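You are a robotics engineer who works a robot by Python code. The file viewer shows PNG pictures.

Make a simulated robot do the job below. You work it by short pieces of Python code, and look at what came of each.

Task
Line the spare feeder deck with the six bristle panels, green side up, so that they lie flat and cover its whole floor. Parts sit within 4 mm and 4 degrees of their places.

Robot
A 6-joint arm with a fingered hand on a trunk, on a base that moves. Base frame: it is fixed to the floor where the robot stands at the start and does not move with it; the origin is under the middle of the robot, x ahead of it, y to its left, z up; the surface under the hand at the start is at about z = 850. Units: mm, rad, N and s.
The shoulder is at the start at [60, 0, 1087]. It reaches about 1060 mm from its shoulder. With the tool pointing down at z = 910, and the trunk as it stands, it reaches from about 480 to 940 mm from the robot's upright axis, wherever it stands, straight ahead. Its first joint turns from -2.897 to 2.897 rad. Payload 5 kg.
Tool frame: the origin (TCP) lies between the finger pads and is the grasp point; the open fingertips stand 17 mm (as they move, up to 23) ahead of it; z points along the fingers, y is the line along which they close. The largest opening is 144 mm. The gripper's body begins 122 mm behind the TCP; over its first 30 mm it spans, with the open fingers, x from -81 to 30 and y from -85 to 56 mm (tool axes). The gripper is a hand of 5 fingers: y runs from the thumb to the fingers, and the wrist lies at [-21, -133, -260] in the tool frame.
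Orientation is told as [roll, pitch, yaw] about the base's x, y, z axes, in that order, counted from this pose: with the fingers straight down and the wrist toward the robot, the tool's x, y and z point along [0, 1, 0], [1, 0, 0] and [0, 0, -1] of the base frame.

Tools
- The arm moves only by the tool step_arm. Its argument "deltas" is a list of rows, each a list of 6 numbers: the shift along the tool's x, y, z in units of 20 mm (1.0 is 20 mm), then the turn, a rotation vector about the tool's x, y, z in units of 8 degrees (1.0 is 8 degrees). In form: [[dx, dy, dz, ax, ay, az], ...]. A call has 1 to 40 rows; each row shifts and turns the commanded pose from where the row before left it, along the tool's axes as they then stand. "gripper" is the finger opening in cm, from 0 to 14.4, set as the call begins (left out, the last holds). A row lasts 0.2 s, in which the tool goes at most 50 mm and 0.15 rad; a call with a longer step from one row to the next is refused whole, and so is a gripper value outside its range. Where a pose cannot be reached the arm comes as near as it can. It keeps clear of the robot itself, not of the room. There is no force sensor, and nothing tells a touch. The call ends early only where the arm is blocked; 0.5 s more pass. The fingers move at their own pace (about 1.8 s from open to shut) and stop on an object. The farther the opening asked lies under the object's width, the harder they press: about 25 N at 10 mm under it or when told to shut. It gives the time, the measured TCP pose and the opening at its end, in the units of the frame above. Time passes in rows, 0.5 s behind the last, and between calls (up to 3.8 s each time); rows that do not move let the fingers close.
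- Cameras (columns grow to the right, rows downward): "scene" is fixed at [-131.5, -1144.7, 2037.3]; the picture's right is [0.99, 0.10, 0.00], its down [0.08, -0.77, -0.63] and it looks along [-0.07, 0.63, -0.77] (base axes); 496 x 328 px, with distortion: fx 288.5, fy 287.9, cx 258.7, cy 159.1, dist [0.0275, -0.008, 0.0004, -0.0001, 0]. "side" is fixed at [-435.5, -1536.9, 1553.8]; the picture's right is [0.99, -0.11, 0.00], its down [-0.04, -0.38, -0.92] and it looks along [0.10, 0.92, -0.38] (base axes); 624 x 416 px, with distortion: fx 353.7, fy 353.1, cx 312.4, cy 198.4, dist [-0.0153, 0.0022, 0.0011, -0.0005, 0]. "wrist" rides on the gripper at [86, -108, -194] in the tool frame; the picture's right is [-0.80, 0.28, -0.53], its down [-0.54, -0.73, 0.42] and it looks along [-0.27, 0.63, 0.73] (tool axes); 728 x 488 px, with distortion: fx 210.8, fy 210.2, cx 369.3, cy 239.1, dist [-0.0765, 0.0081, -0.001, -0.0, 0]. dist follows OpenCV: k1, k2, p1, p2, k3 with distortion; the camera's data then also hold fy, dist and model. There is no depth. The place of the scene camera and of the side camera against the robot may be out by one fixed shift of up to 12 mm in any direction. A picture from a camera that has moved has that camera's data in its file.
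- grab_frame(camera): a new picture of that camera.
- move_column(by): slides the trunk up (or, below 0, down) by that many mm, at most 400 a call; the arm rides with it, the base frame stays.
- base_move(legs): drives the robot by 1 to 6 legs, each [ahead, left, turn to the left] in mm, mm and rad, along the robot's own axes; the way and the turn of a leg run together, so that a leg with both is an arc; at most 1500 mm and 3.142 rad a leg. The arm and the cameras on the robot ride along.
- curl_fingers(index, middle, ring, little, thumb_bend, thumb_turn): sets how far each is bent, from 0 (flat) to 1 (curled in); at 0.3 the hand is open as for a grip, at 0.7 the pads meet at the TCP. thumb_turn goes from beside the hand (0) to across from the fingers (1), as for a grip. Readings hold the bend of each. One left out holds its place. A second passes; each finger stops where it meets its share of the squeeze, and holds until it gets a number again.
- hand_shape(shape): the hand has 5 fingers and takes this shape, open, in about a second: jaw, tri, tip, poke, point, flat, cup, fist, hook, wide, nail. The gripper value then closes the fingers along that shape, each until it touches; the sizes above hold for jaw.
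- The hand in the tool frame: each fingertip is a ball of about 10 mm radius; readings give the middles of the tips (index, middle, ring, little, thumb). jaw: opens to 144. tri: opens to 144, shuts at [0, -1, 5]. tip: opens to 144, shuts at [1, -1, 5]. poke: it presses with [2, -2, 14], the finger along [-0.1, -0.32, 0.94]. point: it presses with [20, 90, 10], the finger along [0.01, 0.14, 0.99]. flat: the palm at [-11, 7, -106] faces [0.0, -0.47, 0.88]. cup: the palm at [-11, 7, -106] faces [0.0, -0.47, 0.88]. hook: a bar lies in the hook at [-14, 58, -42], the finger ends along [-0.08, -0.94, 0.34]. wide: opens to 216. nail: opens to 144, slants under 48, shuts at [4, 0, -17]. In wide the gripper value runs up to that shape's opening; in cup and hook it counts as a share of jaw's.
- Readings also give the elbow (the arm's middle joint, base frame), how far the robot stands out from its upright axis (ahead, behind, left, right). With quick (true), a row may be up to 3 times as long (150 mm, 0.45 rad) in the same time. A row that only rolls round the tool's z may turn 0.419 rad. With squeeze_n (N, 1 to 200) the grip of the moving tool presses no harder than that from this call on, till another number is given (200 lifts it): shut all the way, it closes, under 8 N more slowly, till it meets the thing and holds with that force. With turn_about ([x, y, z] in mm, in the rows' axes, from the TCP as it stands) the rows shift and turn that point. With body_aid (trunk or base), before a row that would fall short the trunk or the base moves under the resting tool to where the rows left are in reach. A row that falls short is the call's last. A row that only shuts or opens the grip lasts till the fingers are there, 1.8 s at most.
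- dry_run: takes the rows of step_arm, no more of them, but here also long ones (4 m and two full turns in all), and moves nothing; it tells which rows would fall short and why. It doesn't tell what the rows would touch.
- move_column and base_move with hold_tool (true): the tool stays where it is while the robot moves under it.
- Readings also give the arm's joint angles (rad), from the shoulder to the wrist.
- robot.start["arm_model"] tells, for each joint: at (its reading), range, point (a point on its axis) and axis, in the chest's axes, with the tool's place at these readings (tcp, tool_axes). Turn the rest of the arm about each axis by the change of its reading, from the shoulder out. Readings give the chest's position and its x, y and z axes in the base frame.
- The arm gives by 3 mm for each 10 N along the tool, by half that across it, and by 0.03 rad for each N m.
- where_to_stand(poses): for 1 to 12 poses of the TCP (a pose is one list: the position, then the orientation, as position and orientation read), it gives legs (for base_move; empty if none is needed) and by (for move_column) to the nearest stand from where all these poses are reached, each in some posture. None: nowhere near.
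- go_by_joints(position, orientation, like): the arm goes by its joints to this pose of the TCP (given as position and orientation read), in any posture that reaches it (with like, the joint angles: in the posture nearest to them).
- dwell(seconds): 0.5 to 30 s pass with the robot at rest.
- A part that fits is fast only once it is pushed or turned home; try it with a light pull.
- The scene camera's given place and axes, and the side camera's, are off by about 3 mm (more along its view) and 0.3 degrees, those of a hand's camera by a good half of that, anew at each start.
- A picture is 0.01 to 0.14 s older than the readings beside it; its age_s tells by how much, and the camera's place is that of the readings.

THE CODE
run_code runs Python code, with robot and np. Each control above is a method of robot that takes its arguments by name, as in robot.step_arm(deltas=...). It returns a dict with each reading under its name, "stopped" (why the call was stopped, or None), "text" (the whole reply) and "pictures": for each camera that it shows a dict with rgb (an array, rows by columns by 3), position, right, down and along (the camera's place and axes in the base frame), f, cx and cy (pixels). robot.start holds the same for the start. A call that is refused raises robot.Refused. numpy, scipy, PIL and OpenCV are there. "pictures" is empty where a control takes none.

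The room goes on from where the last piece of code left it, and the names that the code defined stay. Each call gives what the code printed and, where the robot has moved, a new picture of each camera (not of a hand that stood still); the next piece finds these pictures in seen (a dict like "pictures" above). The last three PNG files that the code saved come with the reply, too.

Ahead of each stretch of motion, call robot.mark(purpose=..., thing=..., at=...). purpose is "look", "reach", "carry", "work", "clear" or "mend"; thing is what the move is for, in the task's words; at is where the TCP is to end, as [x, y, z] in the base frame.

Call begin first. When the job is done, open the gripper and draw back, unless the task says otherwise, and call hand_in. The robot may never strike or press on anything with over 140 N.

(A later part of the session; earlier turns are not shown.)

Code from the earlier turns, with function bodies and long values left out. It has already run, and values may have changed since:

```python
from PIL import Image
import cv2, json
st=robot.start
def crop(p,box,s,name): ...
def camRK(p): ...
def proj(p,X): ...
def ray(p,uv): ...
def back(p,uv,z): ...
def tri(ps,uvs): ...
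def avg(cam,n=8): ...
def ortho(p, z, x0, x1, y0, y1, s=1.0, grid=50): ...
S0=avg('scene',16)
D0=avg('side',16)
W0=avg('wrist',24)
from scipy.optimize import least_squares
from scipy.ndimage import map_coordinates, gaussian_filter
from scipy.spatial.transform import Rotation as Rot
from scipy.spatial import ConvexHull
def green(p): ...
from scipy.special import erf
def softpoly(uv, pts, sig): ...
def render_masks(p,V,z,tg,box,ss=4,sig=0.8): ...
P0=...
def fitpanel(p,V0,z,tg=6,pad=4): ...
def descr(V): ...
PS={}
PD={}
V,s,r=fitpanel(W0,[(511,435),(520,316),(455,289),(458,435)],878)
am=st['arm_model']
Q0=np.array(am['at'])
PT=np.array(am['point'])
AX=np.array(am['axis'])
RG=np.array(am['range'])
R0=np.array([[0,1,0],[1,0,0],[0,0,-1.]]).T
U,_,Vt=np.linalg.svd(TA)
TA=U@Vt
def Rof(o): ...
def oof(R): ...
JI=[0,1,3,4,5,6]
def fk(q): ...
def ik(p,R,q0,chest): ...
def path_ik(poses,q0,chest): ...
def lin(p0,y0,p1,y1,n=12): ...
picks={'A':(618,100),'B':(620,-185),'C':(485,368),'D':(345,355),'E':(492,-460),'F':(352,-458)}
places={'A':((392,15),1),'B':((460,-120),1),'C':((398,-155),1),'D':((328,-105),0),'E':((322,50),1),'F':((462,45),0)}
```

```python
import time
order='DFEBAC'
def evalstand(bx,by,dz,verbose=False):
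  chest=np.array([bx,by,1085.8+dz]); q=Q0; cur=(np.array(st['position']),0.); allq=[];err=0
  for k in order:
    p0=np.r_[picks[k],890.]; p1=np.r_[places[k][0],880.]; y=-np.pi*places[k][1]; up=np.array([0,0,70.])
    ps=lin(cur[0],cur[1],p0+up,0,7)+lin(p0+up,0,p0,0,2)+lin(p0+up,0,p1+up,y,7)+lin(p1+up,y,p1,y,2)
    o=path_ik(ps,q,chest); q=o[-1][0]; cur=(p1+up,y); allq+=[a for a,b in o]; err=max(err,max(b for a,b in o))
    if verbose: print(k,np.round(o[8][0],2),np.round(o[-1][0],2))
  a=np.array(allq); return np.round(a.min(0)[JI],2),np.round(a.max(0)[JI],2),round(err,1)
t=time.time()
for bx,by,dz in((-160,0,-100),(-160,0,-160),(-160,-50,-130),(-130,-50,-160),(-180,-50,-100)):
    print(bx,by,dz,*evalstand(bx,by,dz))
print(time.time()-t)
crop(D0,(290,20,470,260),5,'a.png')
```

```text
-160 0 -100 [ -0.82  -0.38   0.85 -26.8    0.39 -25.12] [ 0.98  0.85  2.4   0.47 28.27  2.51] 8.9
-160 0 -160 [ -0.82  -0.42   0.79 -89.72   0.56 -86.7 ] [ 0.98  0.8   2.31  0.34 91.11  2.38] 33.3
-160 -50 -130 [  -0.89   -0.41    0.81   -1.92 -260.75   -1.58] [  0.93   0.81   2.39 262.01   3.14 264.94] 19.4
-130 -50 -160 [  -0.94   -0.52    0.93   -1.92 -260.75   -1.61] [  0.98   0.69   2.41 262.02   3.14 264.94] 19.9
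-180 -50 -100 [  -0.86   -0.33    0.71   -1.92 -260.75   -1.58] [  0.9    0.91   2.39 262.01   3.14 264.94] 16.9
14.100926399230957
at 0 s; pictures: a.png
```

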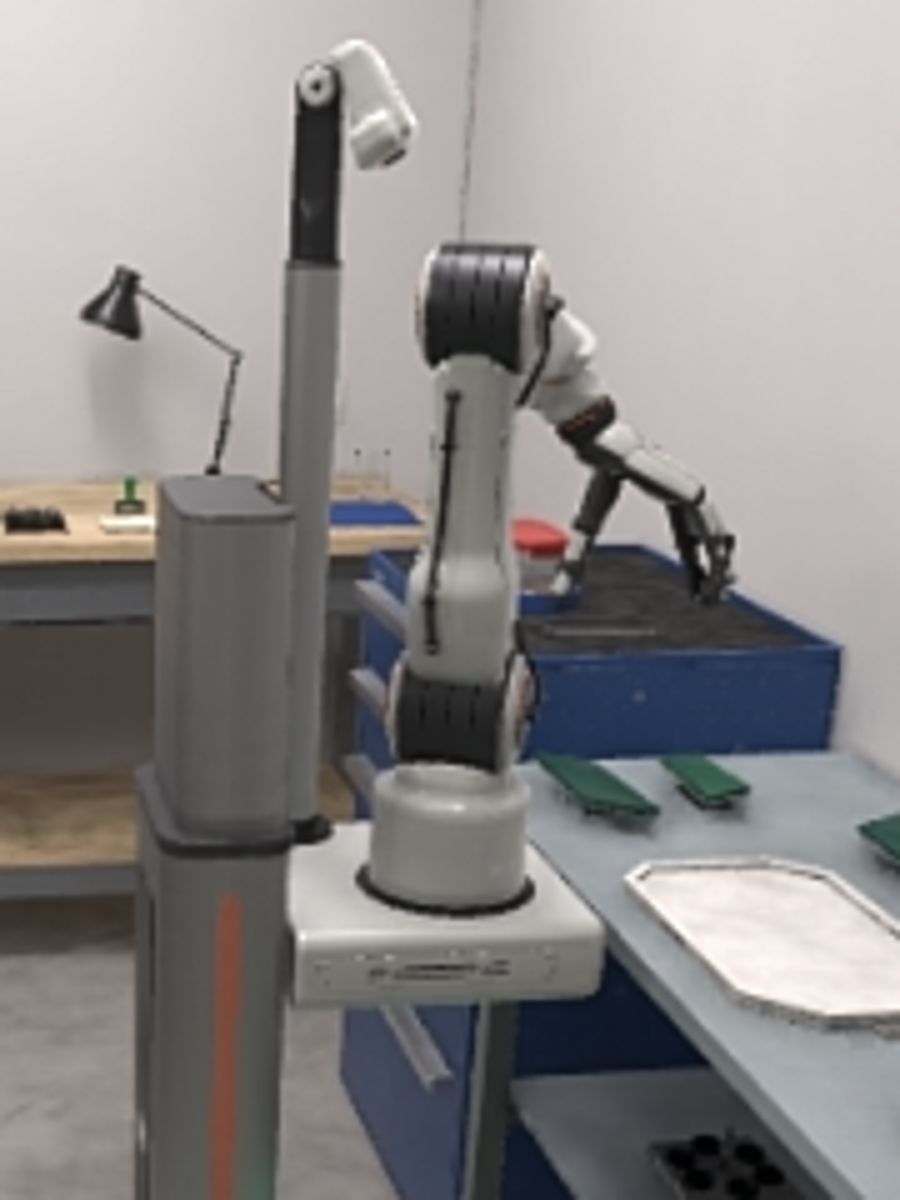

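```python
AXn=AX/np.maximum(np.linalg.norm(AX,axis=1,keepdims=True),1e-9); TCP0=np.array(am['tcp'])
def rod(a,t):
    K=np.array([[0,-a[2],a[1]],[a[2],0,-a[0]],[-a[1],a[0],0]]); return np.eye(3)+np.sin(t)*K+(1-np.cos(t))*K@K
def fkJ(q):
    R=np.eye(3);t=np.zeros(3);ax=[];pt=[]
    for i in JI:
        ax.append(R@AXn[i]);pt.append(R@PT[i]+t)
        Ri=rod(AXn[i],q[i]-Q0[i]); t=t+R@(PT[i]-Ri@PT[i]); R=R@Ri
    p=R@TCP0+t; ax=np.array(ax)
    return p,R@TA,np.vstack([np.cross(ax,p-np.array(pt)).T,300*ax.T]),np.array(pt)
def ik(p,R,q0,chest):
    q=np.array(q0,float)
    for it in range(30):
        a,b,J,_=fkJ(q); e=np.r_[p-chest-a,300*cv2.Rodrigues(R@b.T)[0].ravel()]
        if np.linalg.norm(e)<0.05:break
        d=np.linalg.solve(J.T@J+25*np.eye(6),J.T@e); d*=min(1,0.2/np.abs(d).max()); q[JI]+=d
    return q,np.linalg.norm(e)
def evalstand(bx,by,dz,verbose=False):
  chest=np.array([bx,by,1085.8+dz]); q=Q0; cur=(np.array(st['position']),0.); allq=[];err=0
  for k in order:
    p0=np.r_[picks[k],890.]; p1=np.r_[places[k][0],880.]; y=-np.pi*places[k][1]; up=np.array([0,0,60.])
    ps=lin(cur[0],cur[1],p0+up,0,20)+lin(p0+up,0,p0,0,2)+lin(p0+up,0,p1+up,y,20)+lin(p1+up,y,p1,y,2)
    o=path_ik(ps,q,chest); q=o[-1][0]; cur=(p1+up,y); allq+=[a for a,b in o]; err=max(err,max(b for a,b in o))
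    if verbose: print(k,np.round(o[21][0],2),np.round(o[-1][0],2),np.round(np.array([a for a,b in o]).max(0),2),round(max(b for a,b in o),1))
  a=np.array(allq); return np.round(a.min(0)[JI],2),np.round(a.max(0)[JI],2),round(err,1)
for bx,by,dz in((-160,0,-60),(-160,0,-100),(-140,-50,-100),(-130,-50,-130),(-120,-80,-130)):
    print(bx,by,dz,*evalstand(bx,by,dz))
print(evalstand(-140,-50,-100,True))
```

```text
-160 0 -60 [-0.82 -0.32  0.9  -1.35  0.28 -1.71] [0.98 0.87 2.44 0.69 2.77 2.58] 0.0
-160 0 -100 [-0.82 -0.37  0.82 -3.55  0.39 -2.73] [0.98 0.85 2.4  0.47 5.68 2.51] 11.9
-140 -50 -100 [-0.92 -0.44  0.99 -1.42  0.41 -1.67] [0.96 0.75 2.49 0.49 2.86 2.61] 0.0
-130 -50 -130 [-0.94 -0.5   0.99 -1.72  0.49 -1.65] [0.98 0.7  2.47 0.44 3.21 2.57] 3.8
-120 -80 -130 [-0.99 -0.54  1.04 -1.51  0.52 -1.64] [0.96 0.66 2.51 0.46 2.97 2.64] 0.0
D [-0.92  0.2   0.    1.9  -1.    0.9   1.18] [ 0.27 -0.34  0.    2.49  0.31  0.45 -0.72] [0.27 0.2  0.   2.49 0.31 1.39 1.18] 0.0
F [ 0.96  0.3   0.    1.77  0.49  0.95 -1.67] [-0.18  0.04  0.    2.12 -0.42  0.41  0.34] [0.96 0.3  0.   2.39 0.49 1.08 0.34] 0.0
E [ 0.78  0.55  0.    1.4   0.38  0.93 -1.38] [-0.23  0.38  0.    1.68 -0.59  2.12  2.61] [0.78 0.55 0.   2.05 0.38 2.37 2.61] 0.0
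B [ 0.27  0.48  0.    1.52  0.15  0.63 -0.65] [ 0.07  0.75  0.    1.1  -1.03  2.5   2.08] [0.27 0.75 0.   1.71 0.15 2.86 2.5 ] 0.0
A [-0.23  0.46  0.    1.55 -0.43  0.6   0.27] [-0.14  0.55  0.    1.42 -0.73  2.27  2.46] [ 0.07  0.73  0.    1.55 -0.42  2.86  2.46] 0.0
C [-0.74  0.48  0.    1.52 -0.87  0.88  0.9 ] [ 0.13  0.57  0.    1.4  -0.91  2.28  2.18] [ 0.13  0.57  0.    1.52 -0.84  2.56  2.3 ] 0.0
(array([-0.92, -0.44,  0.99, -1.42,  0.41, -1.67]), array([0.96, 0.75, 2.49, 0.49, 2.86, 2.61]), np.float64(0.0))
at 0 s; pictures: none, as the robot has not moved
```

```python
def show(r):
    print({k:r.get(k) for k in('stopped','clock','position','orientation','finger_gap','joint angles','robot x, y, heading','chest position')}); print('tips',r.get('fingertips'))
views=[]
def snap(tag,r,n=12):
    p=avg('wrist',n); p['tag']=tag; p['tcp']=np.array(r['position']); p['R']=Rof(r['orientation']); p['r']={k:v for k,v in r.items() if k not in('pictures',)}; views.append(p); return p
W0['tag']='start';W0['tcp']=np.array(st['position']);W0['R']=Rof(st['orientation']);views.append(W0)
robot.mark(purpose='reach',thing='first bristle panel (near-right place)',at=[345,355,890])
r=robot.base_move(legs=[[-160,0,0]],hold_tool=True); show(r)
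r=robot.hand_shape(shape='tri'); show(r)
r=robot.move_column(by=-90); show(r)
W1=snap('D_high',r)
Image.fromarray(ortho(W1,878,200,750,-550,550,1.3)).save('a.png')
```

```text
{'stopped': None, 'clock': 3.9, 'position': [364.5, 352.8, 1107.8], 'orientation': [-0.004, 0.003, 0.001], 'finger_gap': 143.7, 'joint angles': [-0.785, 0.065, 0.0, 1.77, -0.855, 1.058, 0.766], 'robot x, y, heading': [-160.0, -0.8, 0.001], 'chest position': [-159.1, 1.8, 1086.9]}
tips [[8.5, 80.9, 4.9], [-16.2, 82.2, 5.5], [-38.3, 83.8, 0.1], [-61.2, 79.3, -25.8], [0.5, -82.7, 2.9]]
{'stopped': None, 'clock': 4.8, 'position': [364.2, 352.9, 1108.0], 'orientation': [-0.004, 0.003, 0.001], 'finger_gap': 141.9, 'joint angles': [-0.785, 0.063, 0.0, 1.77, -0.857, 1.059, 0.768], 'robot x, y, heading': [-159.9, -0.8, 0.001], 'chest position': [-159.1, 1.8, 1087.0]}
tips [[12.2, 81.2, 5.3], [-12.8, 81.7, 5.9], [-36.3, -9.4, -74.7], [-52.1, -14.5, -80.1], [0.5, -82.7, 2.9]]
{'stopped': None, 'clock': 6.4, 'position': [363.8, 353.4, 1018.3], 'orientation': [-0.004, 0.001, 0.001], 'finger_gap': 141.9, 'joint angles': [-0.785, 0.063, 0.0, 1.772, -0.857, 1.058, 0.768], 'robot x, y, heading': [-159.9, -0.8, 0.001], 'chest position': [-159.7, 1.0, 997.1]}
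tips [[12.2, 81.2, 5.3], [-12.8, 81.7, 5.9], [-34.5, -10.2, -78.7], [-50.3, -12.4, -88.2], [0.5, -82.7, 2.9]]
at 6 s; pictures: scene, wrist, side, a.png
```

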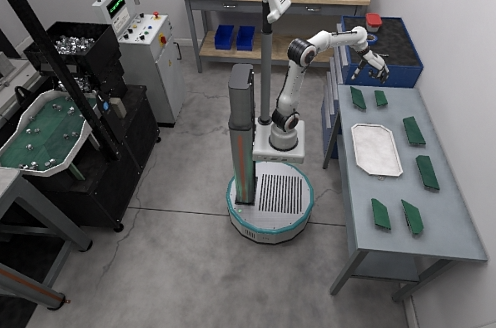

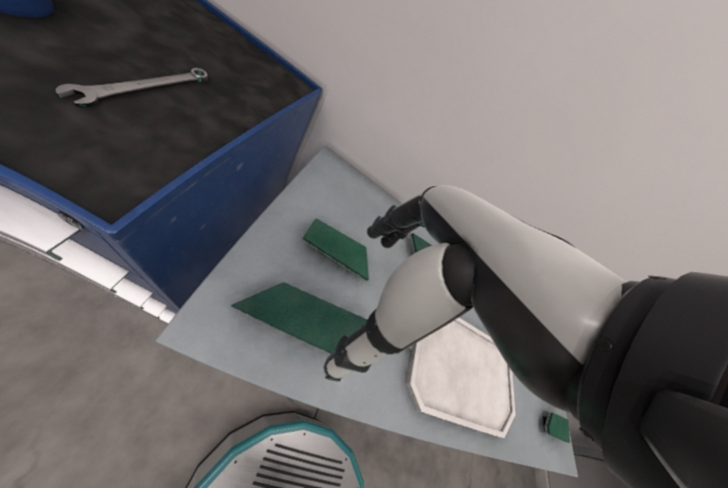

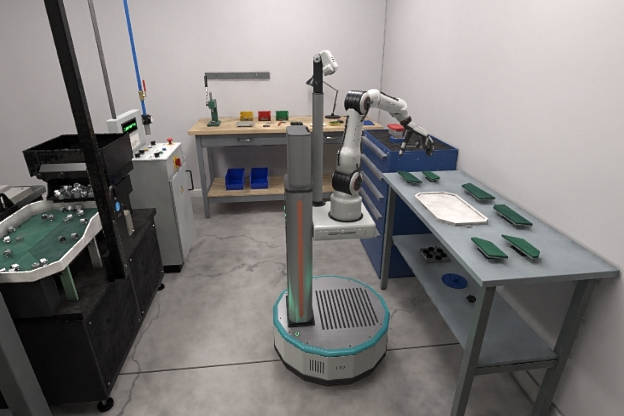

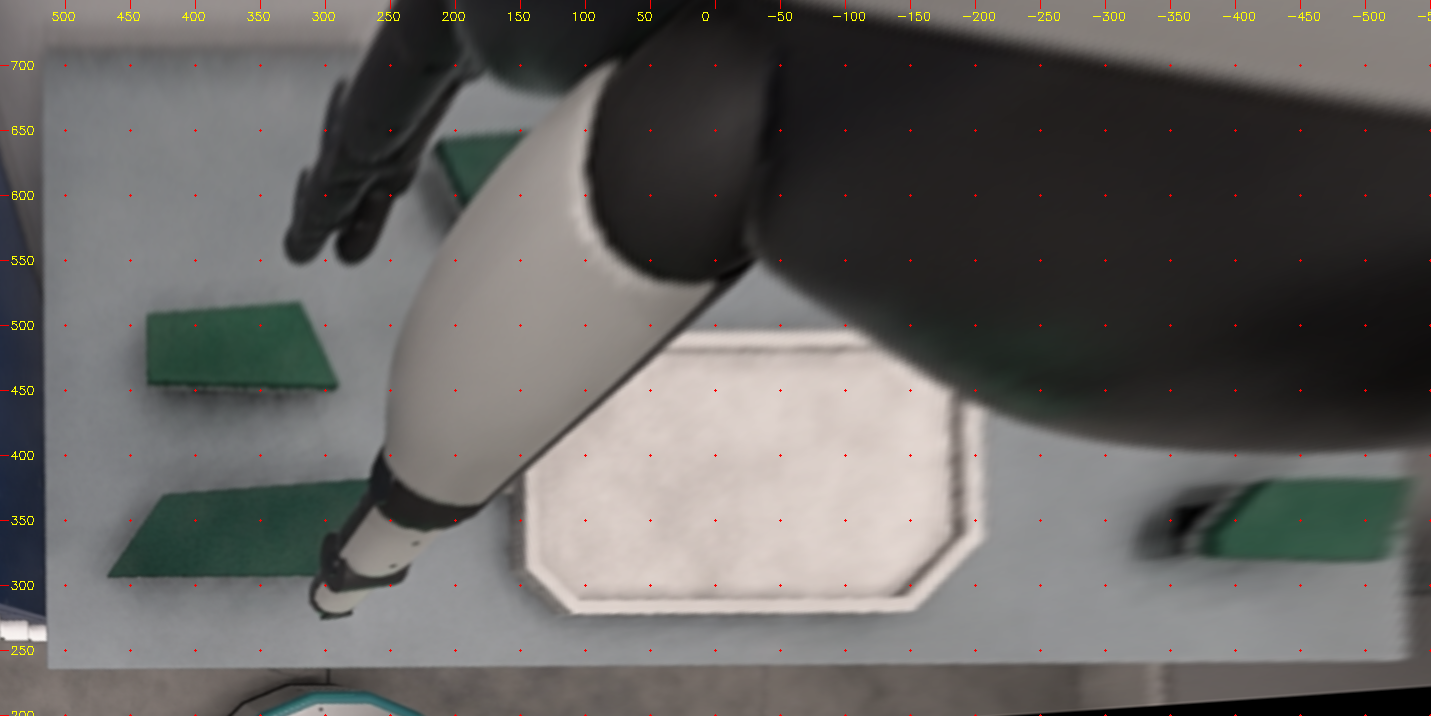

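```python
from scipy.spatial.transform import Slerp
state={'r':r}
def curpose():
    r=state['r']; return np.array(r['position'],float),Rof(r['orientation'])
def rows_of(poses,p,R):
    rows=[]
    for p2,R2 in poses:
        d=R.T@(p2-p)/20; a=Rot.from_matrix(R.T@R2).as_rotvec()/np.radians(8)
        rows.append([float(v) for v in np.r_[d,a]]); p,R=p2,R2
    return rows
def Rz(y): return Rof([0,0,y])
def smooth(t): return t*t*(3-2*t)
def segment(p,R,p2,R2,vmax=40,wmax=0.13,nmin=2):
    d=np.linalg.norm(p2-p); rv=Rot.from_matrix(R.T@R2).as_rotvec(); a=np.linalg.norm(rv)
    n=max(nmin,int(np.ceil(1.5*max(d/vmax,a/wmax))))
    return [(p+(p2-p)*smooth(t),R@Rot.from_rotvec(rv*smooth(t)).as_matrix()) for t in np.arange(1,n+1)/n]
def run(poses,start=None,extra=0,**kw):
    p,R=start if start is not None else curpose()
    rows=rows_of(poses,p,R)+[[0]*6]*extra
    r=robot.step_arm(deltas=rows,**kw); state['r']=r; state['cmd']=poses[-1]; show(r)
    print('miss',np.round(np.array(r['position'])-poses[-1][0],1),np.round(Rot.from_matrix(Rof(r['orientation'])@poses[-1][1].T).as_rotvec(),4))
    return r
def goto(p2,R2,vmax=40,wmax=0.13,nmin=2,start=None,**kw):
    p,R=start if start is not None else curpose()
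    return run(segment(p,R,np.array(p2,float),R2,vmax,wmax,nmin),start=(p,R),**kw)
def centroid(V):
    x,y=V.T; x2,y2=np.roll(x,-1),np.roll(y,-1); c=x*y2-x2*y; A=c.sum()/2
    return np.array([((x+x2)*c).sum(),((y+y2)*c).sum()])/(6*A),abs(A)
# edge measurement on greenness
def edgepts(p,A,B,img=None,n=14,hw=3.5,t0=0.12,t1=0.88,sign=None,mask=None):
    img=green(p) if img is None else img
    ts=np.linspace(t0,t1,n); X=A+(B-A)*ts[:,None]; uv=proj(p,X); uv2=proj(p,X+(B-A)*0.01)
    tg=uv2-uv; tg/=np.linalg.norm(tg,axis=1)[:,None]; nr=np.c_[-tg[:,1],tg[:,0]]
    s=np.arange(-hw,hw+.01,0.25); out=[]
    for u,nn,tt in zip(uv,nr,tg):
        pr=np.mean([map_coordinates(img,[(u+tt*k+s[:,None]*nn)[:,1],(u+tt*k+s[:,None]*nn)[:,0]],order=1) for k in(-1,0,1)],0)
        out.append((u,nn,s,pr))
    return out
for z in (874,878,882,886):
    V0_,s,_=fitpanel(W0,[(509,435),(519,317),(454.5,287),(458.7,434.5)],z); V1_,s,_=fitpanel(W1,[(509,435),(519,317),(454.5,287),(458.7,434.5)],z)
    print(z,np.round(V0_,1).tolist(),np.round(V1_-V0_,1).tolist())
VD=PS['D']+np.array([9.5,-10.5]); print(centroid(VD),descr(VD))
```

```text
874 [[511.1, 434.6], [521.6, 316.5], [456.4, 285.6], [460.6, 434.5]] [[0.0, 2.1], [-0.0, 1.1], [-0.5, 1.7], [-0.3, 2.0]]
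878 [[508.7, 434.7], [519.1, 317.6], [454.5, 287.0], [458.7, 434.5]] [[-0.6, 2.1], [-0.7, 1.4], [-1.0, 2.1], [-0.8, 2.0]]
882 [[506.3, 434.7], [516.6, 318.8], [452.7, 288.5], [456.8, 434.6]] [[-1.2, 2.1], [-1.4, 1.7], [-1.5, 2.4], [-1.2, 2.0]]
886 [[503.9, 434.8], [514.2, 319.9], [450.8, 289.9], [454.9, 434.6]] [[-1.9, 2.1], [-2.0, 2.0], [-2.0, 2.8], [-1.7, 2.0]]
(array([342.8623187 , 355.67759808]), np.float64(11351.027606670708)) ('len', array([170.7,  23.3,  72.1, 159.1,  75. ]), 'ang', array([-85.6, 179.8, 133.1,  91. , -33.7]))
at 6 s; pictures: none, as the robot has not moved
```

```python
robot.mark(purpose='reach',thing='first bristle panel (near-right place)',at=[342,356,890])
r=goto([342,356,935],Rz(np.radians(4.4)),gripper=9.5)
W2=snap('D_pre',r)
crop(W2,(200,200,560,470),3.5,'a.png')
Image.fromarray(ortho(W2,878,200,750,-550,550,1.3)).save('b.png')
```

```text
{'stopped': None, 'clock': 8.2, 'position': [341.8, 354.7, 934.3], 'orientation': [0.005, 0.0, 0.074], 'finger_gap': 95.4, 'joint angles': [-0.803, 0.07, 0.0, 1.972, -0.88, 0.815, 0.949], 'robot x, y, heading': [-159.9, -0.8, 0.001], 'chest position': [-159.7, 1.0, 997.1]}
tips [[12.2, 58.3, 6.2], [-13.4, 57.5, 6.3], [-34.5, -10.2, -78.7], [-50.3, -12.4, -88.2], [-0.4, -58.3, 4.2]]
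miss [-0.2 -1.3 -0.7] [ 0.005   0.0004 -0.0028]
at 8 s; pictures: scene, wrist, side, a.png, b.png
```

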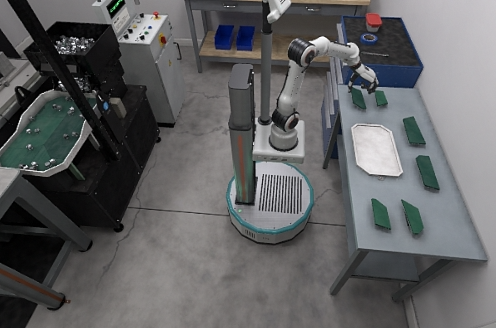

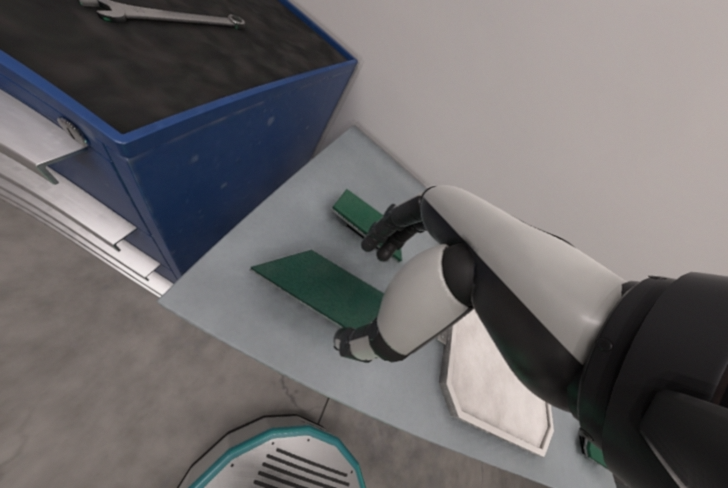

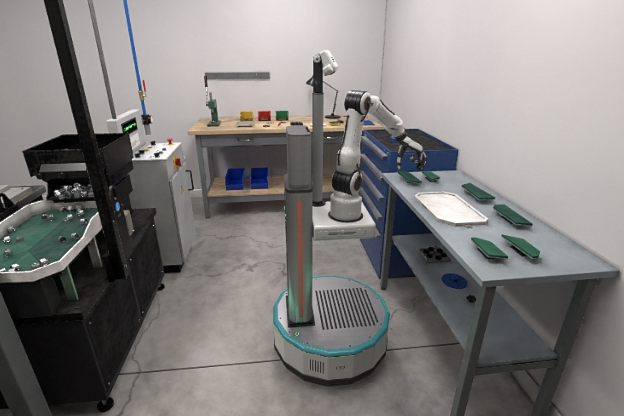

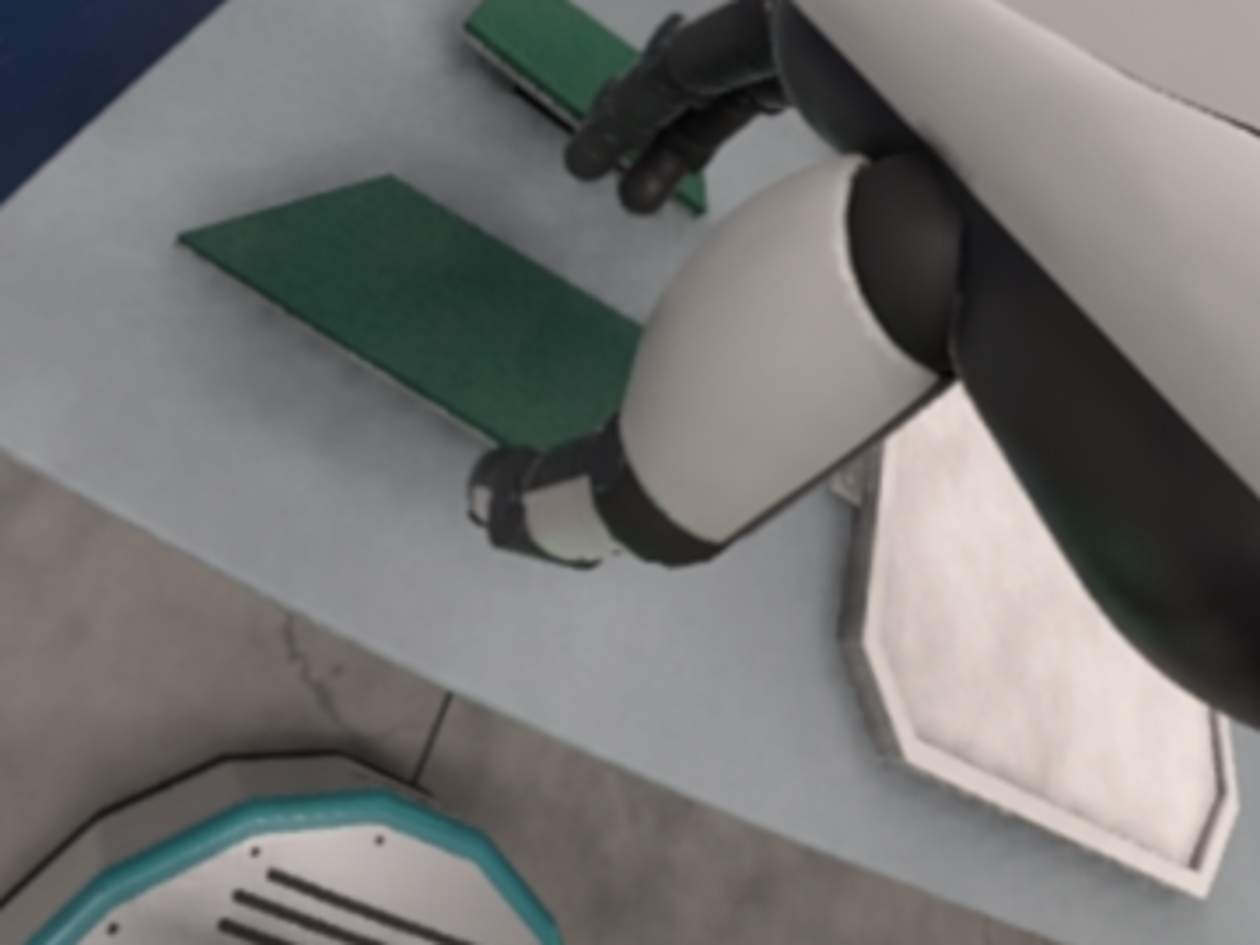

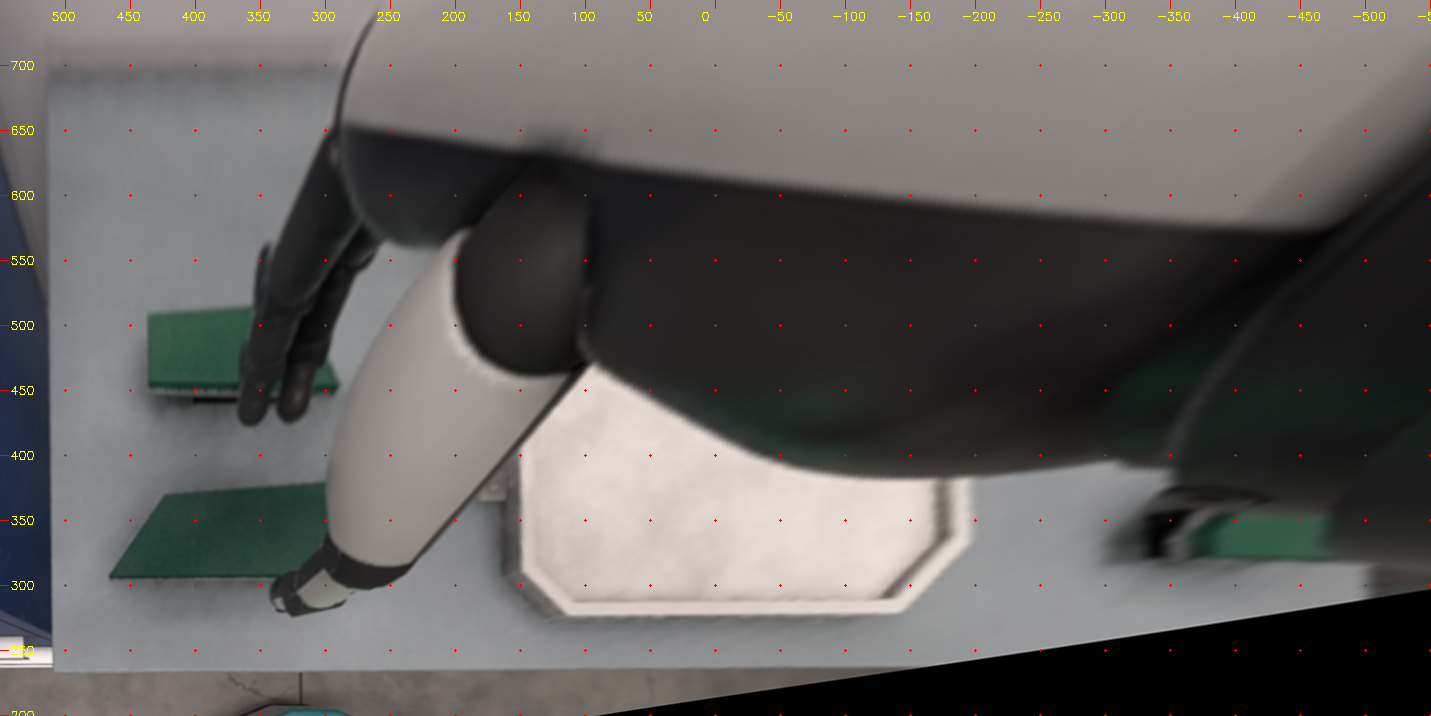

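```python
PALM=np.array([(420,192),(440,183),(470,190),(520,222),(570,240),(625,282),(728,270),(728,488),(620,488),(600,445),(577,412),(540,400),(505,372),(470,314),(440,340),(405,364),(376,354),(368,320),(382,280),(403,254),(430,241),(421,222)],np.int32)
def handmask(p,dil=4):
    m=np.zeros(p['rgb'].shape[:2],np.uint8)
    if 'tcp' not in p: return m
    cv2.fillPoly(m,[PALM],1)
    tips=np.array(p['r']['fingertips'] if 'r' in p else st['fingertips']); uv=proj(p,p['tcp']+tips@p['R'].T)
    T=lambda a:tuple(int(round(v)) for v in a)
    cv2.line(m,(385,335),T(uv[4]),1,30); cv2.line(m,(385,338),T(uv[4]*0.7+np.array([385,350])*0.3),1,42)
    for i in (0,1):
        cv2.line(m,T(uv[i]),T(uv[i]*0.45+np.array([412,190])*0.55),1,20); cv2.line(m,(425,205),T(uv[i]*0.45+np.array([412,190])*0.55),1,24)
    if 'r' not in p: cv2.line(m,(405,250),(430,235),1,20)
    return cv2.dilate(m,np.ones((2*dil+1,2*dil+1),np.uint8))
# ---- parameters
PAR={};PRI={}
def addp(k,v,s): PAR[k]=np.array(v,float).ravel().copy(); PRI[k]=(PAR[k].copy(),np.broadcast_to(np.array(s,float),PAR[k].shape).copy())
for k in PS: addp('V'+k,PS[k]+np.array([9.5,-10.5]),6)
addp('zp',878,10);addp('te',4,2);addp('zt',850,5);addp('zr',862,10)
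addp('deck',[391,-54,0, 368,226, 48,28,58,38],[10,10,.03,10,10,8,8,8,8]) # cx cy rot, outer L W, chamfers FL FR NR NL
addp('tab',[235,0,520,0],[10,.02,10,.02])
addp('mount',np.zeros(6),[1.7]*3+[.003]*3); addp('shift',[9,-10,0],7)
addp('cS',np.zeros(6),[3.5]*3+[.005]*3);addp('cD',np.zeros(6),[3.5]*3+[.005]*3)
addp('bg',np.zeros(3),.3);addp('bw',np.zeros(3),.3)
S0['tag']='S0';D0['tag']='D0'
def deckpoly(P,inset=0.):
    cx,cy,a,L,W,c1,c2,c3,c4=P['deck']; h=L/2-inset;w=W/2-inset; d=inset*0.5858; c1-=d;c2-=d;c3-=d;c4-=d
    V=np.array([(w,h-c1),(w,-h+c2),(w-c2,-h),(-w+c3,-h),(-w,-h+c3),(-w,h-c4),(-w+c4,h),(w-c1,h)])
    return V@np.array([[np.cos(a),np.sin(a)],[-np.sin(a),np.cos(a)]])+[cx,cy]
def rv2m(v): return cv2.Rodrigues(np.array(v,float))[0]
def camc(p,P=None):
    P=PAR if P is None else P
    q=dict(p); R,_=camRK(p)
    if 'tcp' in p:
        m=P['mount']; Rt=p['R']; v=P.get('v'+p['tag'],np.zeros(6)); Rv=rv2m(v[3:])
        pos=p['tcp']+v[:3]+Rv@(p['position']-p['tcp']+Rt@m[:3]); Rw=Rv@rv2m(Rt@m[3:])
    else:
        c=P['c'+p['tag'][0]]; pos=p['position']+c[:3]+P['shift']; Rw=rv2m(c[3:])
    R=R@Rw.T; q['position']=pos;q['right'],q['down'],q['along']=R
    return q
def toolc(p,P=None):
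    P=PAR if P is None else P
    v=P.get('v'+p['tag'],np.zeros(6)); return p['tcp']+v[:3],rv2m(v[3:])@p['R']
def rot2(a): return np.array([[np.cos(a),-np.sin(a)],[np.sin(a),np.cos(a)]])
def objverts(P,o,p=None):
    # returns top vertices (n,3) and the 'down' vector
    dn=np.array([0,0,-1.])
    if o=='deck': V=deckpoly(P); return np.c_[V,np.full(8,P['zr'][0])],dn
    if o=='tab':
        a,b,c,d=P['tab']; return np.c_[np.array([(a+b*500,500),(a-b*600,-600),(260,c+d*-200),(700,c+d*240)]),np.full(4,P['zt'][0])],dn
    k=o[0]; V=P['V'+k].reshape(-1,2)
    if len(o)==1: return np.c_[V,np.full(len(V),P['zp'][0])],dn
    V=V-CEN[k]; x=P[o]
    if o[1]=='h':   # held: pose in the tool frame (tool-down base-like axes)
        t,R=toolc(p,P); Rb=R@R0.T@Rot.from_euler('zyx',[x[5],x[4],x[3]]).as_matrix()
        return t+(R@R0.T)@x[:3]+np.c_[V,np.zeros(len(V))]@Rb.T,-Rb[:,2]
    Rb=Rot.from_euler('zyx',[x[2],x[5],x[4]]).as_matrix()
    return np.r_[x[:2],P['zl'][0]+x[3]]+np.c_[V,np.zeros(len(V))]@Rb.T,-Rb[:,2]
CEN={k:centroid(PAR['V'+k].reshape(-1,2))[0] for k in PS}
def lum(p): return p['rgbf'].mean(-1)
def detect(p,o,edges=None,hw=3.0,step=3.0,extra=None,chan=None):
    c=camc(p); X,dn=objverts(PAR,o,p); n=len(X); m=p.setdefault('mask',handmask(p)); H,Wd=m.shape
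    if extra is not None: m=m|extra
    ispanel=o not in('deck','tab'); img=(green(p) if ispanel else lum(p)) if chan is None else chan
    if o=='tab': img=p['rgbf'][...,1]
    obs=[]; cen=X.mean(0)
    for i in (edges if edges is not None else range(n)):
        A,B=X[i],X[(i+1)%n]; e=(B-A)/np.linalg.norm(B-A)
        no=np.cross(e,dn); 
        if o=='tab': no=np.array([-1.,0,0]) if i==0 else np.array([0,1.,0])
        elif no@(A-cen)<0: no=-no
        near=bool(no@(c['position']-A)>0) and ispanel
        if near: A=A+dn*PAR['te'][0];B=B+dn*PAR['te'][0]
        ts=np.linspace(0,1,400); uvs=proj(c,A+(B-A)*ts[:,None]); ok=uvs[:,0]>-5000
        if ok.sum()<10: continue
        ts=ts[ok];uvs=uvs[ok]; s=np.r_[0,np.cumsum(np.linalg.norm(np.diff(uvs,axis=0),axis=1))]
        mg=3.2 if ispanel else 2.0
        if s[-1]<2*mg: 
            if s[-1]<3.5: continue
            sl=[s[-1]/2]
        else: sl=np.linspace(mg,s[-1]-mg,max(1,int((s[-1]-2*mg)/step)+1)) if s[-1]-2*mg>step else [s[-1]/2]
        for sv in sl:
            t=np.interp(sv,s,ts); Xp=A+(B-A)*t; u=proj(c,Xp); tg=proj(c,Xp+e)-u; tg/=np.linalg.norm(tg); nr=np.array([-tg[1],tg[0]])
            if nr@(proj(c,Xp+no)-u)<0: nr=-nr
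            if not(6<u[0]<Wd-6 and 6<u[1]<H-6) or m[int(u[1]),int(u[0])]: continue
            ss=np.arange(-hw-2,hw+2.01,.25)
            pts=u+ss[:,None,None]*nr+np.array([-1,0,1.])[None,:,None]*tg
            pr=map_coordinates(img,[pts[...,1],pts[...,0]],order=3 if False else 1).mean(1)
            g=-np.gradient(gaussian_filter(pr,1.6),0.25)
            w=np.abs(ss)<=hw; j=np.argmax(np.where(w,g,-1e9))
            if g[j]<(2.5 if ispanel else 4) or abs(ss[j])>=hw: continue
            ww=np.abs(ss-ss[j])<=(2.0 if ispanel else 1.25); gg=np.clip(g-0.25*g[j],0,None)*ww
            d=(gg*ss).sum()/gg.sum(); uv=u+d*nr
            obs.append((i,near,uv,nr))
    return obs
OBS={}
ALLV={}
def observe(p,o,**kw):
    ALLV[p['tag']]=p
    if 'tcp' in p and 'v'+p['tag'] not in PAR: addp('v'+p['tag'],np.zeros(6),[.45]*3+[.0015]*3)
    ob=detect(p,o,**kw)
    if not ob: OBS.pop((p['tag'],o),None); return 0
    R,K=camRK(p); uv=np.array([a[2] for a in ob]); nr=np.array([a[3] for a in ob])
    r0=ray(p,uv)@R.T; r1=ray(p,uv+nr)@R.T; ei=np.array([a[0] for a in ob])
    cnt=np.array([(ei==i).sum() for i in ei])
    OBS[(p['tag'],o)]=dict(e=ei,near=np.array([a[1] for a in ob]),uv=uv,r0=r0,r1=r1,w=1/(0.2*np.sqrt(np.maximum(1,cnt/3.))))
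    return len(ob)
def obsres(P,key,c=None):
    tag,o=key; p=ALLV[tag]; ob=OBS[key]; c=camc(p,P) if c is None else c
    R=np.array([c['right'],c['down'],c['along']]); X,dn=objverts(P,o,p); n=len(X)
    off=ob['near'][:,None]*dn*P['te'][0]
    A=(X[ob['e']]+off-c['position'])@R.T; B=(X[(ob['e']+1)%n]+off-c['position'])@R.T
    N=np.cross(A,B); a=(N*ob['r0']).sum(1); b=(N*ob['r1']).sum(1)
    ci=0 if 'tcp' in p else (1 if tag[0]=='S' else 2)
    return a/(b-a)-(P['bw'][ci] if o in('deck','tab') else P['bg'][ci])
def solve(free=None,keys=None,verbose=True):
    keys=list(OBS) if keys is None else keys
    free=list(PAR) if free is None else free
    idx=np.cumsum([0]+[len(PAR[k]) for k in free]); sc=np.concatenate([PRI[k][1] for k in free]); x0=np.concatenate([PAR[k] for k in free]); mu=np.concatenate([PRI[k][0] for k in free])
    def unpack(x):
        P=dict(PAR)
        for i,k in enumerate(free): P[k]=x[idx[i]:idx[i+1]]
        return P
    def deps(key):
        tag,o=key; d=['mount','v'+tag] if 'tcp' in ALLV[tag] else ['shift','c'+tag[0]]
        d+= ['deck','zr','bw'] if o=='deck' else ['tab','zt','bw'] if o=='tab' else ['V'+o[0],'te','bg']+(['zp'] if len(o)==1 else [o,'zl'])
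        return [free.index(k) for k in d if k in free]
    x=x0.copy()
    for it in range(5):
        Hm=np.diag(1/sc**2); g=(x-mu)/sc**2; P=unpack(x)
        for key in keys:
            r=obsres(P,key); cols=np.concatenate([np.arange(idx[i],idx[i+1]) for i in deps(key)]+[np.zeros(0,int)]).astype(int)
            J=np.zeros((len(r),len(cols)))
            for j,cn in enumerate(cols):
                h=min(sc[cn],1)*1e-3; xx=x.copy(); xx[cn]+=h; J[:,j]=(obsres(unpack(xx),key)-r)/h
            w=OBS[key]['w']**2/(1+(r/(0.35 if it>1 else 1.5))**2)
            Hm[np.ix_(cols,cols)]+=J.T@(J*w[:,None]); g[cols]+=J.T@(w*r)
        x=x-np.linalg.solve(Hm,g)
    sd=np.sqrt(np.diag(np.linalg.inv(Hm))); SD={}
    for i,k in enumerate(free): PAR[k]=x[idx[i]:idx[i+1]].copy(); SD[k]=sd[idx[i]:idx[i+1]]
    if verbose: print(' '.join(f"{k[0]}/{k[1]}:{len(OBS[k]['e'])},{np.median(np.abs(obsres(PAR,k))):.2f}" for k in keys))
    return SD
def pp(SD,*ks):
    for k in ks: print(k,np.round(PAR[k],4 if k in('mount',) or k[0] in 'v' else 3).tolist(),'+-',np.round(SD[k],3).tolist() if k in SD else '')
def overlay(p,objs,box,s,name,extra=()):
    c=camc(p); im=np.array(Image.fromarray(p['rgb']).crop(box).resize((int((box[2]-box[0])*s),int((box[3]-box[1])*s)),Image.BICUBIC))
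    f=lambda uv:((uv-np.array(box[:2])+.5)*s-.5)
    polys=[(objverts(PAR,o,p)[0],(255,0,0)) for o in objs if o!='tab']+list(extra)
    for X,col in polys:
        for i in range(len(X)):
            uv=f(proj(c,X[i]+(X[(i+1)%len(X)]-X[i])*np.linspace(0,1,12)[:,None]))
            if uv.min()>-5000: cv2.polylines(im,[np.round(uv*16).astype(np.int32)],False,col,1,cv2.LINE_AA,4)
    for o in objs:
        if (p['tag'],o) in OBS:
            for u in f(OBS[(p['tag'],o)]['uv']): cv2.circle(im,(int(round(u[0])),int(round(u[1]))),1,(255,255,0),-1)
    Image.fromarray(im).save(name)
plan={'start':'CDF','D_high':'CDF','D_pre':'CD'}
for rep in range(2):
    for p in (S0,D0):
        for o in list('ABCDEF')+['deck']: observe(p,o,hw=2)
    observe(S0,'tab',edges=[0],hw=2)
    for p in views:
        for o in list(plan[p['tag']])+['deck']: observe(p,o)
        observe(p,'tab',edges=[0,2])
    SD=solve()
pp(SD,'zp','te','zt','zr','deck','tab','mount','shift','bg','bw','VD','VC',*['v'+p['tag'] for p in views])
overlay(W2,list('CD')+['deck','tab'],(150,120,600,480),3,'a.png');overlay(W0,list('CDF')+['deck','tab'],(150,120,600,480),3,'b.png')
```

```text
S0/A:21,0.02 S0/B:24,0.03 S0/C:9,0.02 S0/D:14,0.04 S0/E:22,0.04 S0/F:21,0.05 S0/deck:46,0.07 D0/A:19,0.07 D0/B:22,0.08 D0/C:7,0.09 D0/D:12,0.11 D0/E:24,0.06 D0/F:22,0.08 D0/deck:46,0.11 S0/tab:51,0.17 start/C:49,0.07 start/D:70,0.05 start/F:19,0.04 start/deck:73,0.06 start/tab:192,0.08 D_high/C:56,0.04 D_high/D:77,0.06 D_high/F:19,0.06 D_high/deck:60,0.05 D_high/tab:214,0.06 D_pre/C:27,0.04 D_pre/D:75,0.08 D_pre/deck:74,0.05 D_pre/tab:207,0.12
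S0/A:21,0.02 S0/B:25,0.04 S0/C:9,0.02 S0/D:13,0.06 S0/E:22,0.05 S0/F:21,0.05 S0/deck:50,0.07 D0/A:19,0.07 D0/B:23,0.07 D0/C:7,0.10 D0/D:13,0.12 D0/E:24,0.06 D0/F:22,0.10 D0/deck:40,0.04 S0/tab:51,0.13 start/C:49,0.07 start/D:70,0.07 start/F:19,0.05 start/deck:73,0.07 start/tab:190,0.08 D_high/C:57,0.06 D_high/D:78,0.08 D_high/F:20,0.05 D_high/deck:60,0.06 D_high/tab:213,0.08 D_pre/C:29,0.03 D_pre/D:73,0.09 D_pre/deck:69,0.06 D_pre/tab:208,0.12
zp [877.834] +- [1.835]
te [5.168] +- [0.575]
zt [845.147] +- [2.162]
zr [863.056] +- [1.777]
deck [394.264, -51.369, 0.009, 367.267, 225.295, 49.172, 27.869, 57.898, 37.731] +- [1.02, 1.039, 0.002, 1.439, 1.021, 1.601, 0.903, 0.647, 0.394]
tab [238.242, -0.008, 522.835, 0.009] +- [1.107, 0.002, 1.394, 0.002]
mount [0.096, 0.0784, -0.3944, 0.0004, 0.0003, -0.0015] +- [1.246, 1.199, 1.555, 0.002, 0.001, 0.002]
shift [4.692, -9.372, 1.551] +- [4.16, 3.713, 4.036]
bg [-0.078, -0.059, -0.018] +- [0.111, 0.061, 0.062]
bw [0.131, 0.08, 0.208] +- [0.173, 0.096, 0.085]
VD [370.267, 423.89, 383.437, 253.429, 358.947, 252.914, 308.826, 304.467, 307.692, 467.066] +- [1.169, 1.22, 1.156, 4.171, 4.059, 4.075, 1.096, 1.312, 1.193, 1.292]
VC [509.466, 437.321, 518.434, 319.053, 455.039, 288.453, 458.279, 436.706] +- [1.355, 1.259, 1.276, 1.25, 1.156, 1.287, 1.247, 1.239]
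vstart [-0.1802, 0.7096, -0.1718, 0.0012, 0.001, -0.0002] +- [0.353, 0.308, 0.36, 0.001, 0.001, 0.001]
vD_high [0.2275, -0.8648, -0.1773, -0.0003, -0.0007, 0.0009] +- [0.305, 0.279, 0.308, 0.001, 0.001, 0.001]
vD_pre [-0.0529, 0.1561, 0.3802, -0.0008, -0.0002, -0.0003] +- [0.335, 0.295, 0.347, 0.001, 0.001, 0.001]
at 8 s; pictures: a.png, b.png
```

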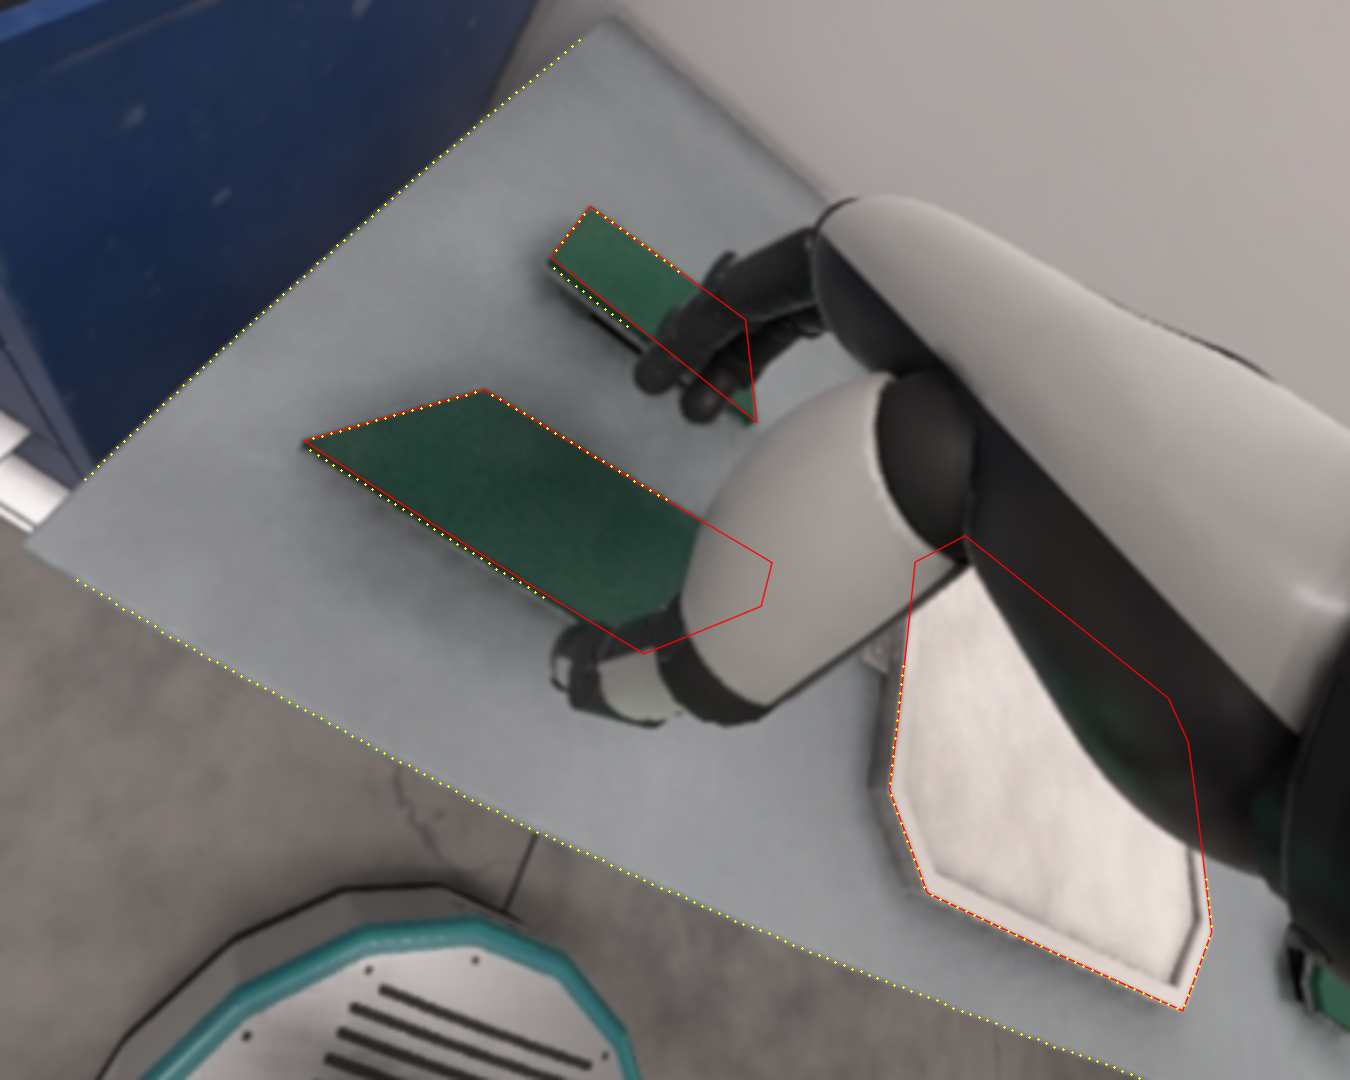

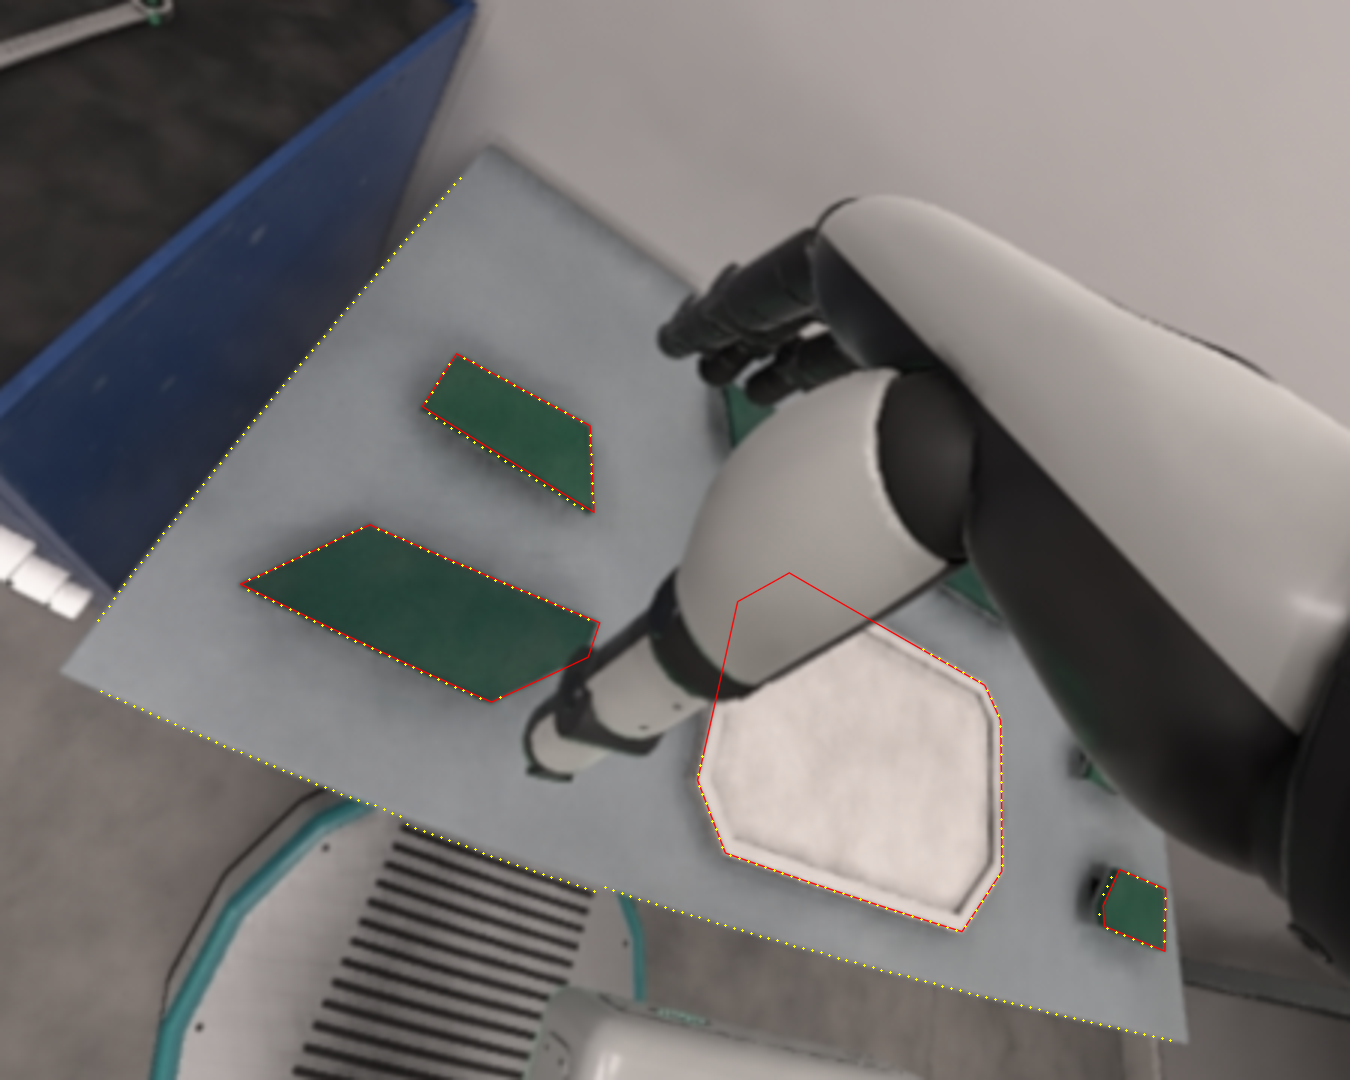

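```python
def wall(p,A,B,z0,z1,s=8,t0=0,t1=1):
    c=camc(p); A=np.array(A[:2]);B=np.array(B[:2]); L=np.linalg.norm(B-A)
    ts=np.linspace(t0,t1,int(L*(t1-t0)*3)); zs=np.arange(z1,z0,-1/s)
    X=np.zeros((len(zs),len(ts),3)); X[...,:2]=A+(B-A)*ts[:,None]; X[...,2]=zs[:,None]
    uv=proj(c,X).astype(np.float32); return zs,cv2.remap(p['rgbf'],uv[...,0],uv[...,1],cv2.INTER_CUBIC)
import matplotlib; matplotlib.use('Agg'); import matplotlib.pyplot as plt
fig,ax=plt.subplots(2,3,figsize=(16,9))
VC=PAR['VC'].reshape(-1,2); Dk=deckpoly(PAR); Di=deckpoly(PAR,12)
def plot(a,p,A,B,z0,z1,t0,t1,title):
    zs,im=wall(p,A,B,z0,z1,t0=t0,t1=t1); pr=im.mean(1)
    for i,cn in enumerate('rgb'): a.plot(zs,pr[:,i],cn)
    a.set_title(title); a.grid(); a.set_xticks(np.arange(z0,z1,4))
plot(ax[0,0],W2,VC[3],VC[2],840,890,.1,.35,'C near wall')
plot(ax[0,1],W2,Dk[5],Dk[6],830,876,.1,.3,'deck outer left')
plot(ax[0,2],W0,Di[2],Di[3],836,876,.2,.8,'deck inner right')
plot(ax[1,0],W1,Di[0],Di[1],836,876,.35,.6,'deck inner far')
# horizontal profile over near rim
def hprof(a,p,A,B,z,t0,t1,title):
    c=camc(p); e=(B-A)/np.linalg.norm(B-A); n=np.array([e[1],-e[0]]); n*=np.sign(n@(PAR['deck'][:2]-A)); ds=np.arange(-8,30,.2); ts=np.linspace(t0,t1,60)
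    X=np.zeros((len(ds),60,3)); X[...,:2]=A+(B-A)*ts[:,None]+ds[:,None,None]*n; X[...,2]=z
    uv=proj(c,X).astype(np.float32); pr=cv2.remap(p['rgbf'],uv[...,0],uv[...,1],cv2.INTER_CUBIC).mean((1,2)); a.plot(ds,pr,label=title); a.grid(True); a.legend(); a.set_xticks(np.arange(-8,30,2))
for p in (W0,W1,W2): hprof(ax[1,1],p,Dk[4-1+1-0],Dk[5],PAR['zr'][0],.1,.9,p['tag'])
for p in (W0,W1,W2): hprof(ax[1,2],p,Dk[6],Dk[7],PAR['zr'][0],.05,.35,p['tag'])
plt.tight_layout();plt.savefig('a.png',dpi=85);plt.close()
print(np.round(Dk,1))
def drawtips(p,box,s,name):
    c=camc(p); t,R=toolc(p); im=np.array(Image.fromarray(p['rgb']).crop(box).resize((int((box[2]-box[0])*s),int((box[3]-box[1])*s)),Image.BICUBIC))
    im=(255*(im/255.)**0.6).astype(np.uint8)
    for i in (0,1,4):
        X=t+R@np.array(p['r']['fingertips'][i]); d=X-c['position']; d/=np.linalg.norm(d); a=np.cross(d,[0,0,1.]);a/=np.linalg.norm(a);b=np.cross(d,a)
        th=np.linspace(0,2*np.pi,40)[:,None]; uv=(proj(c,X+10*(a*np.cos(th)+b*np.sin(th)))-np.array(box[:2])+.5)*s-.5
        cv2.polylines(im,[np.round(uv*16).astype(np.int32)],False,(255,0,0),1,cv2.LINE_AA,4)
    Image.fromarray(im).save(name)
drawtips(W2,(310,200,440,380),6,'b.png')
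```

```text
Traceback (most recent call last):
  File "code12", line 7, in <module>
    import matplotlib; matplotlib.use('Agg'); import matplotlib.pyplot as plt
    ^^^^^^^^^^^^^^^^^
ModuleNotFoundError: No module named 'matplotlib'
at 8 s; pictures: none, as the robot has not moved
```

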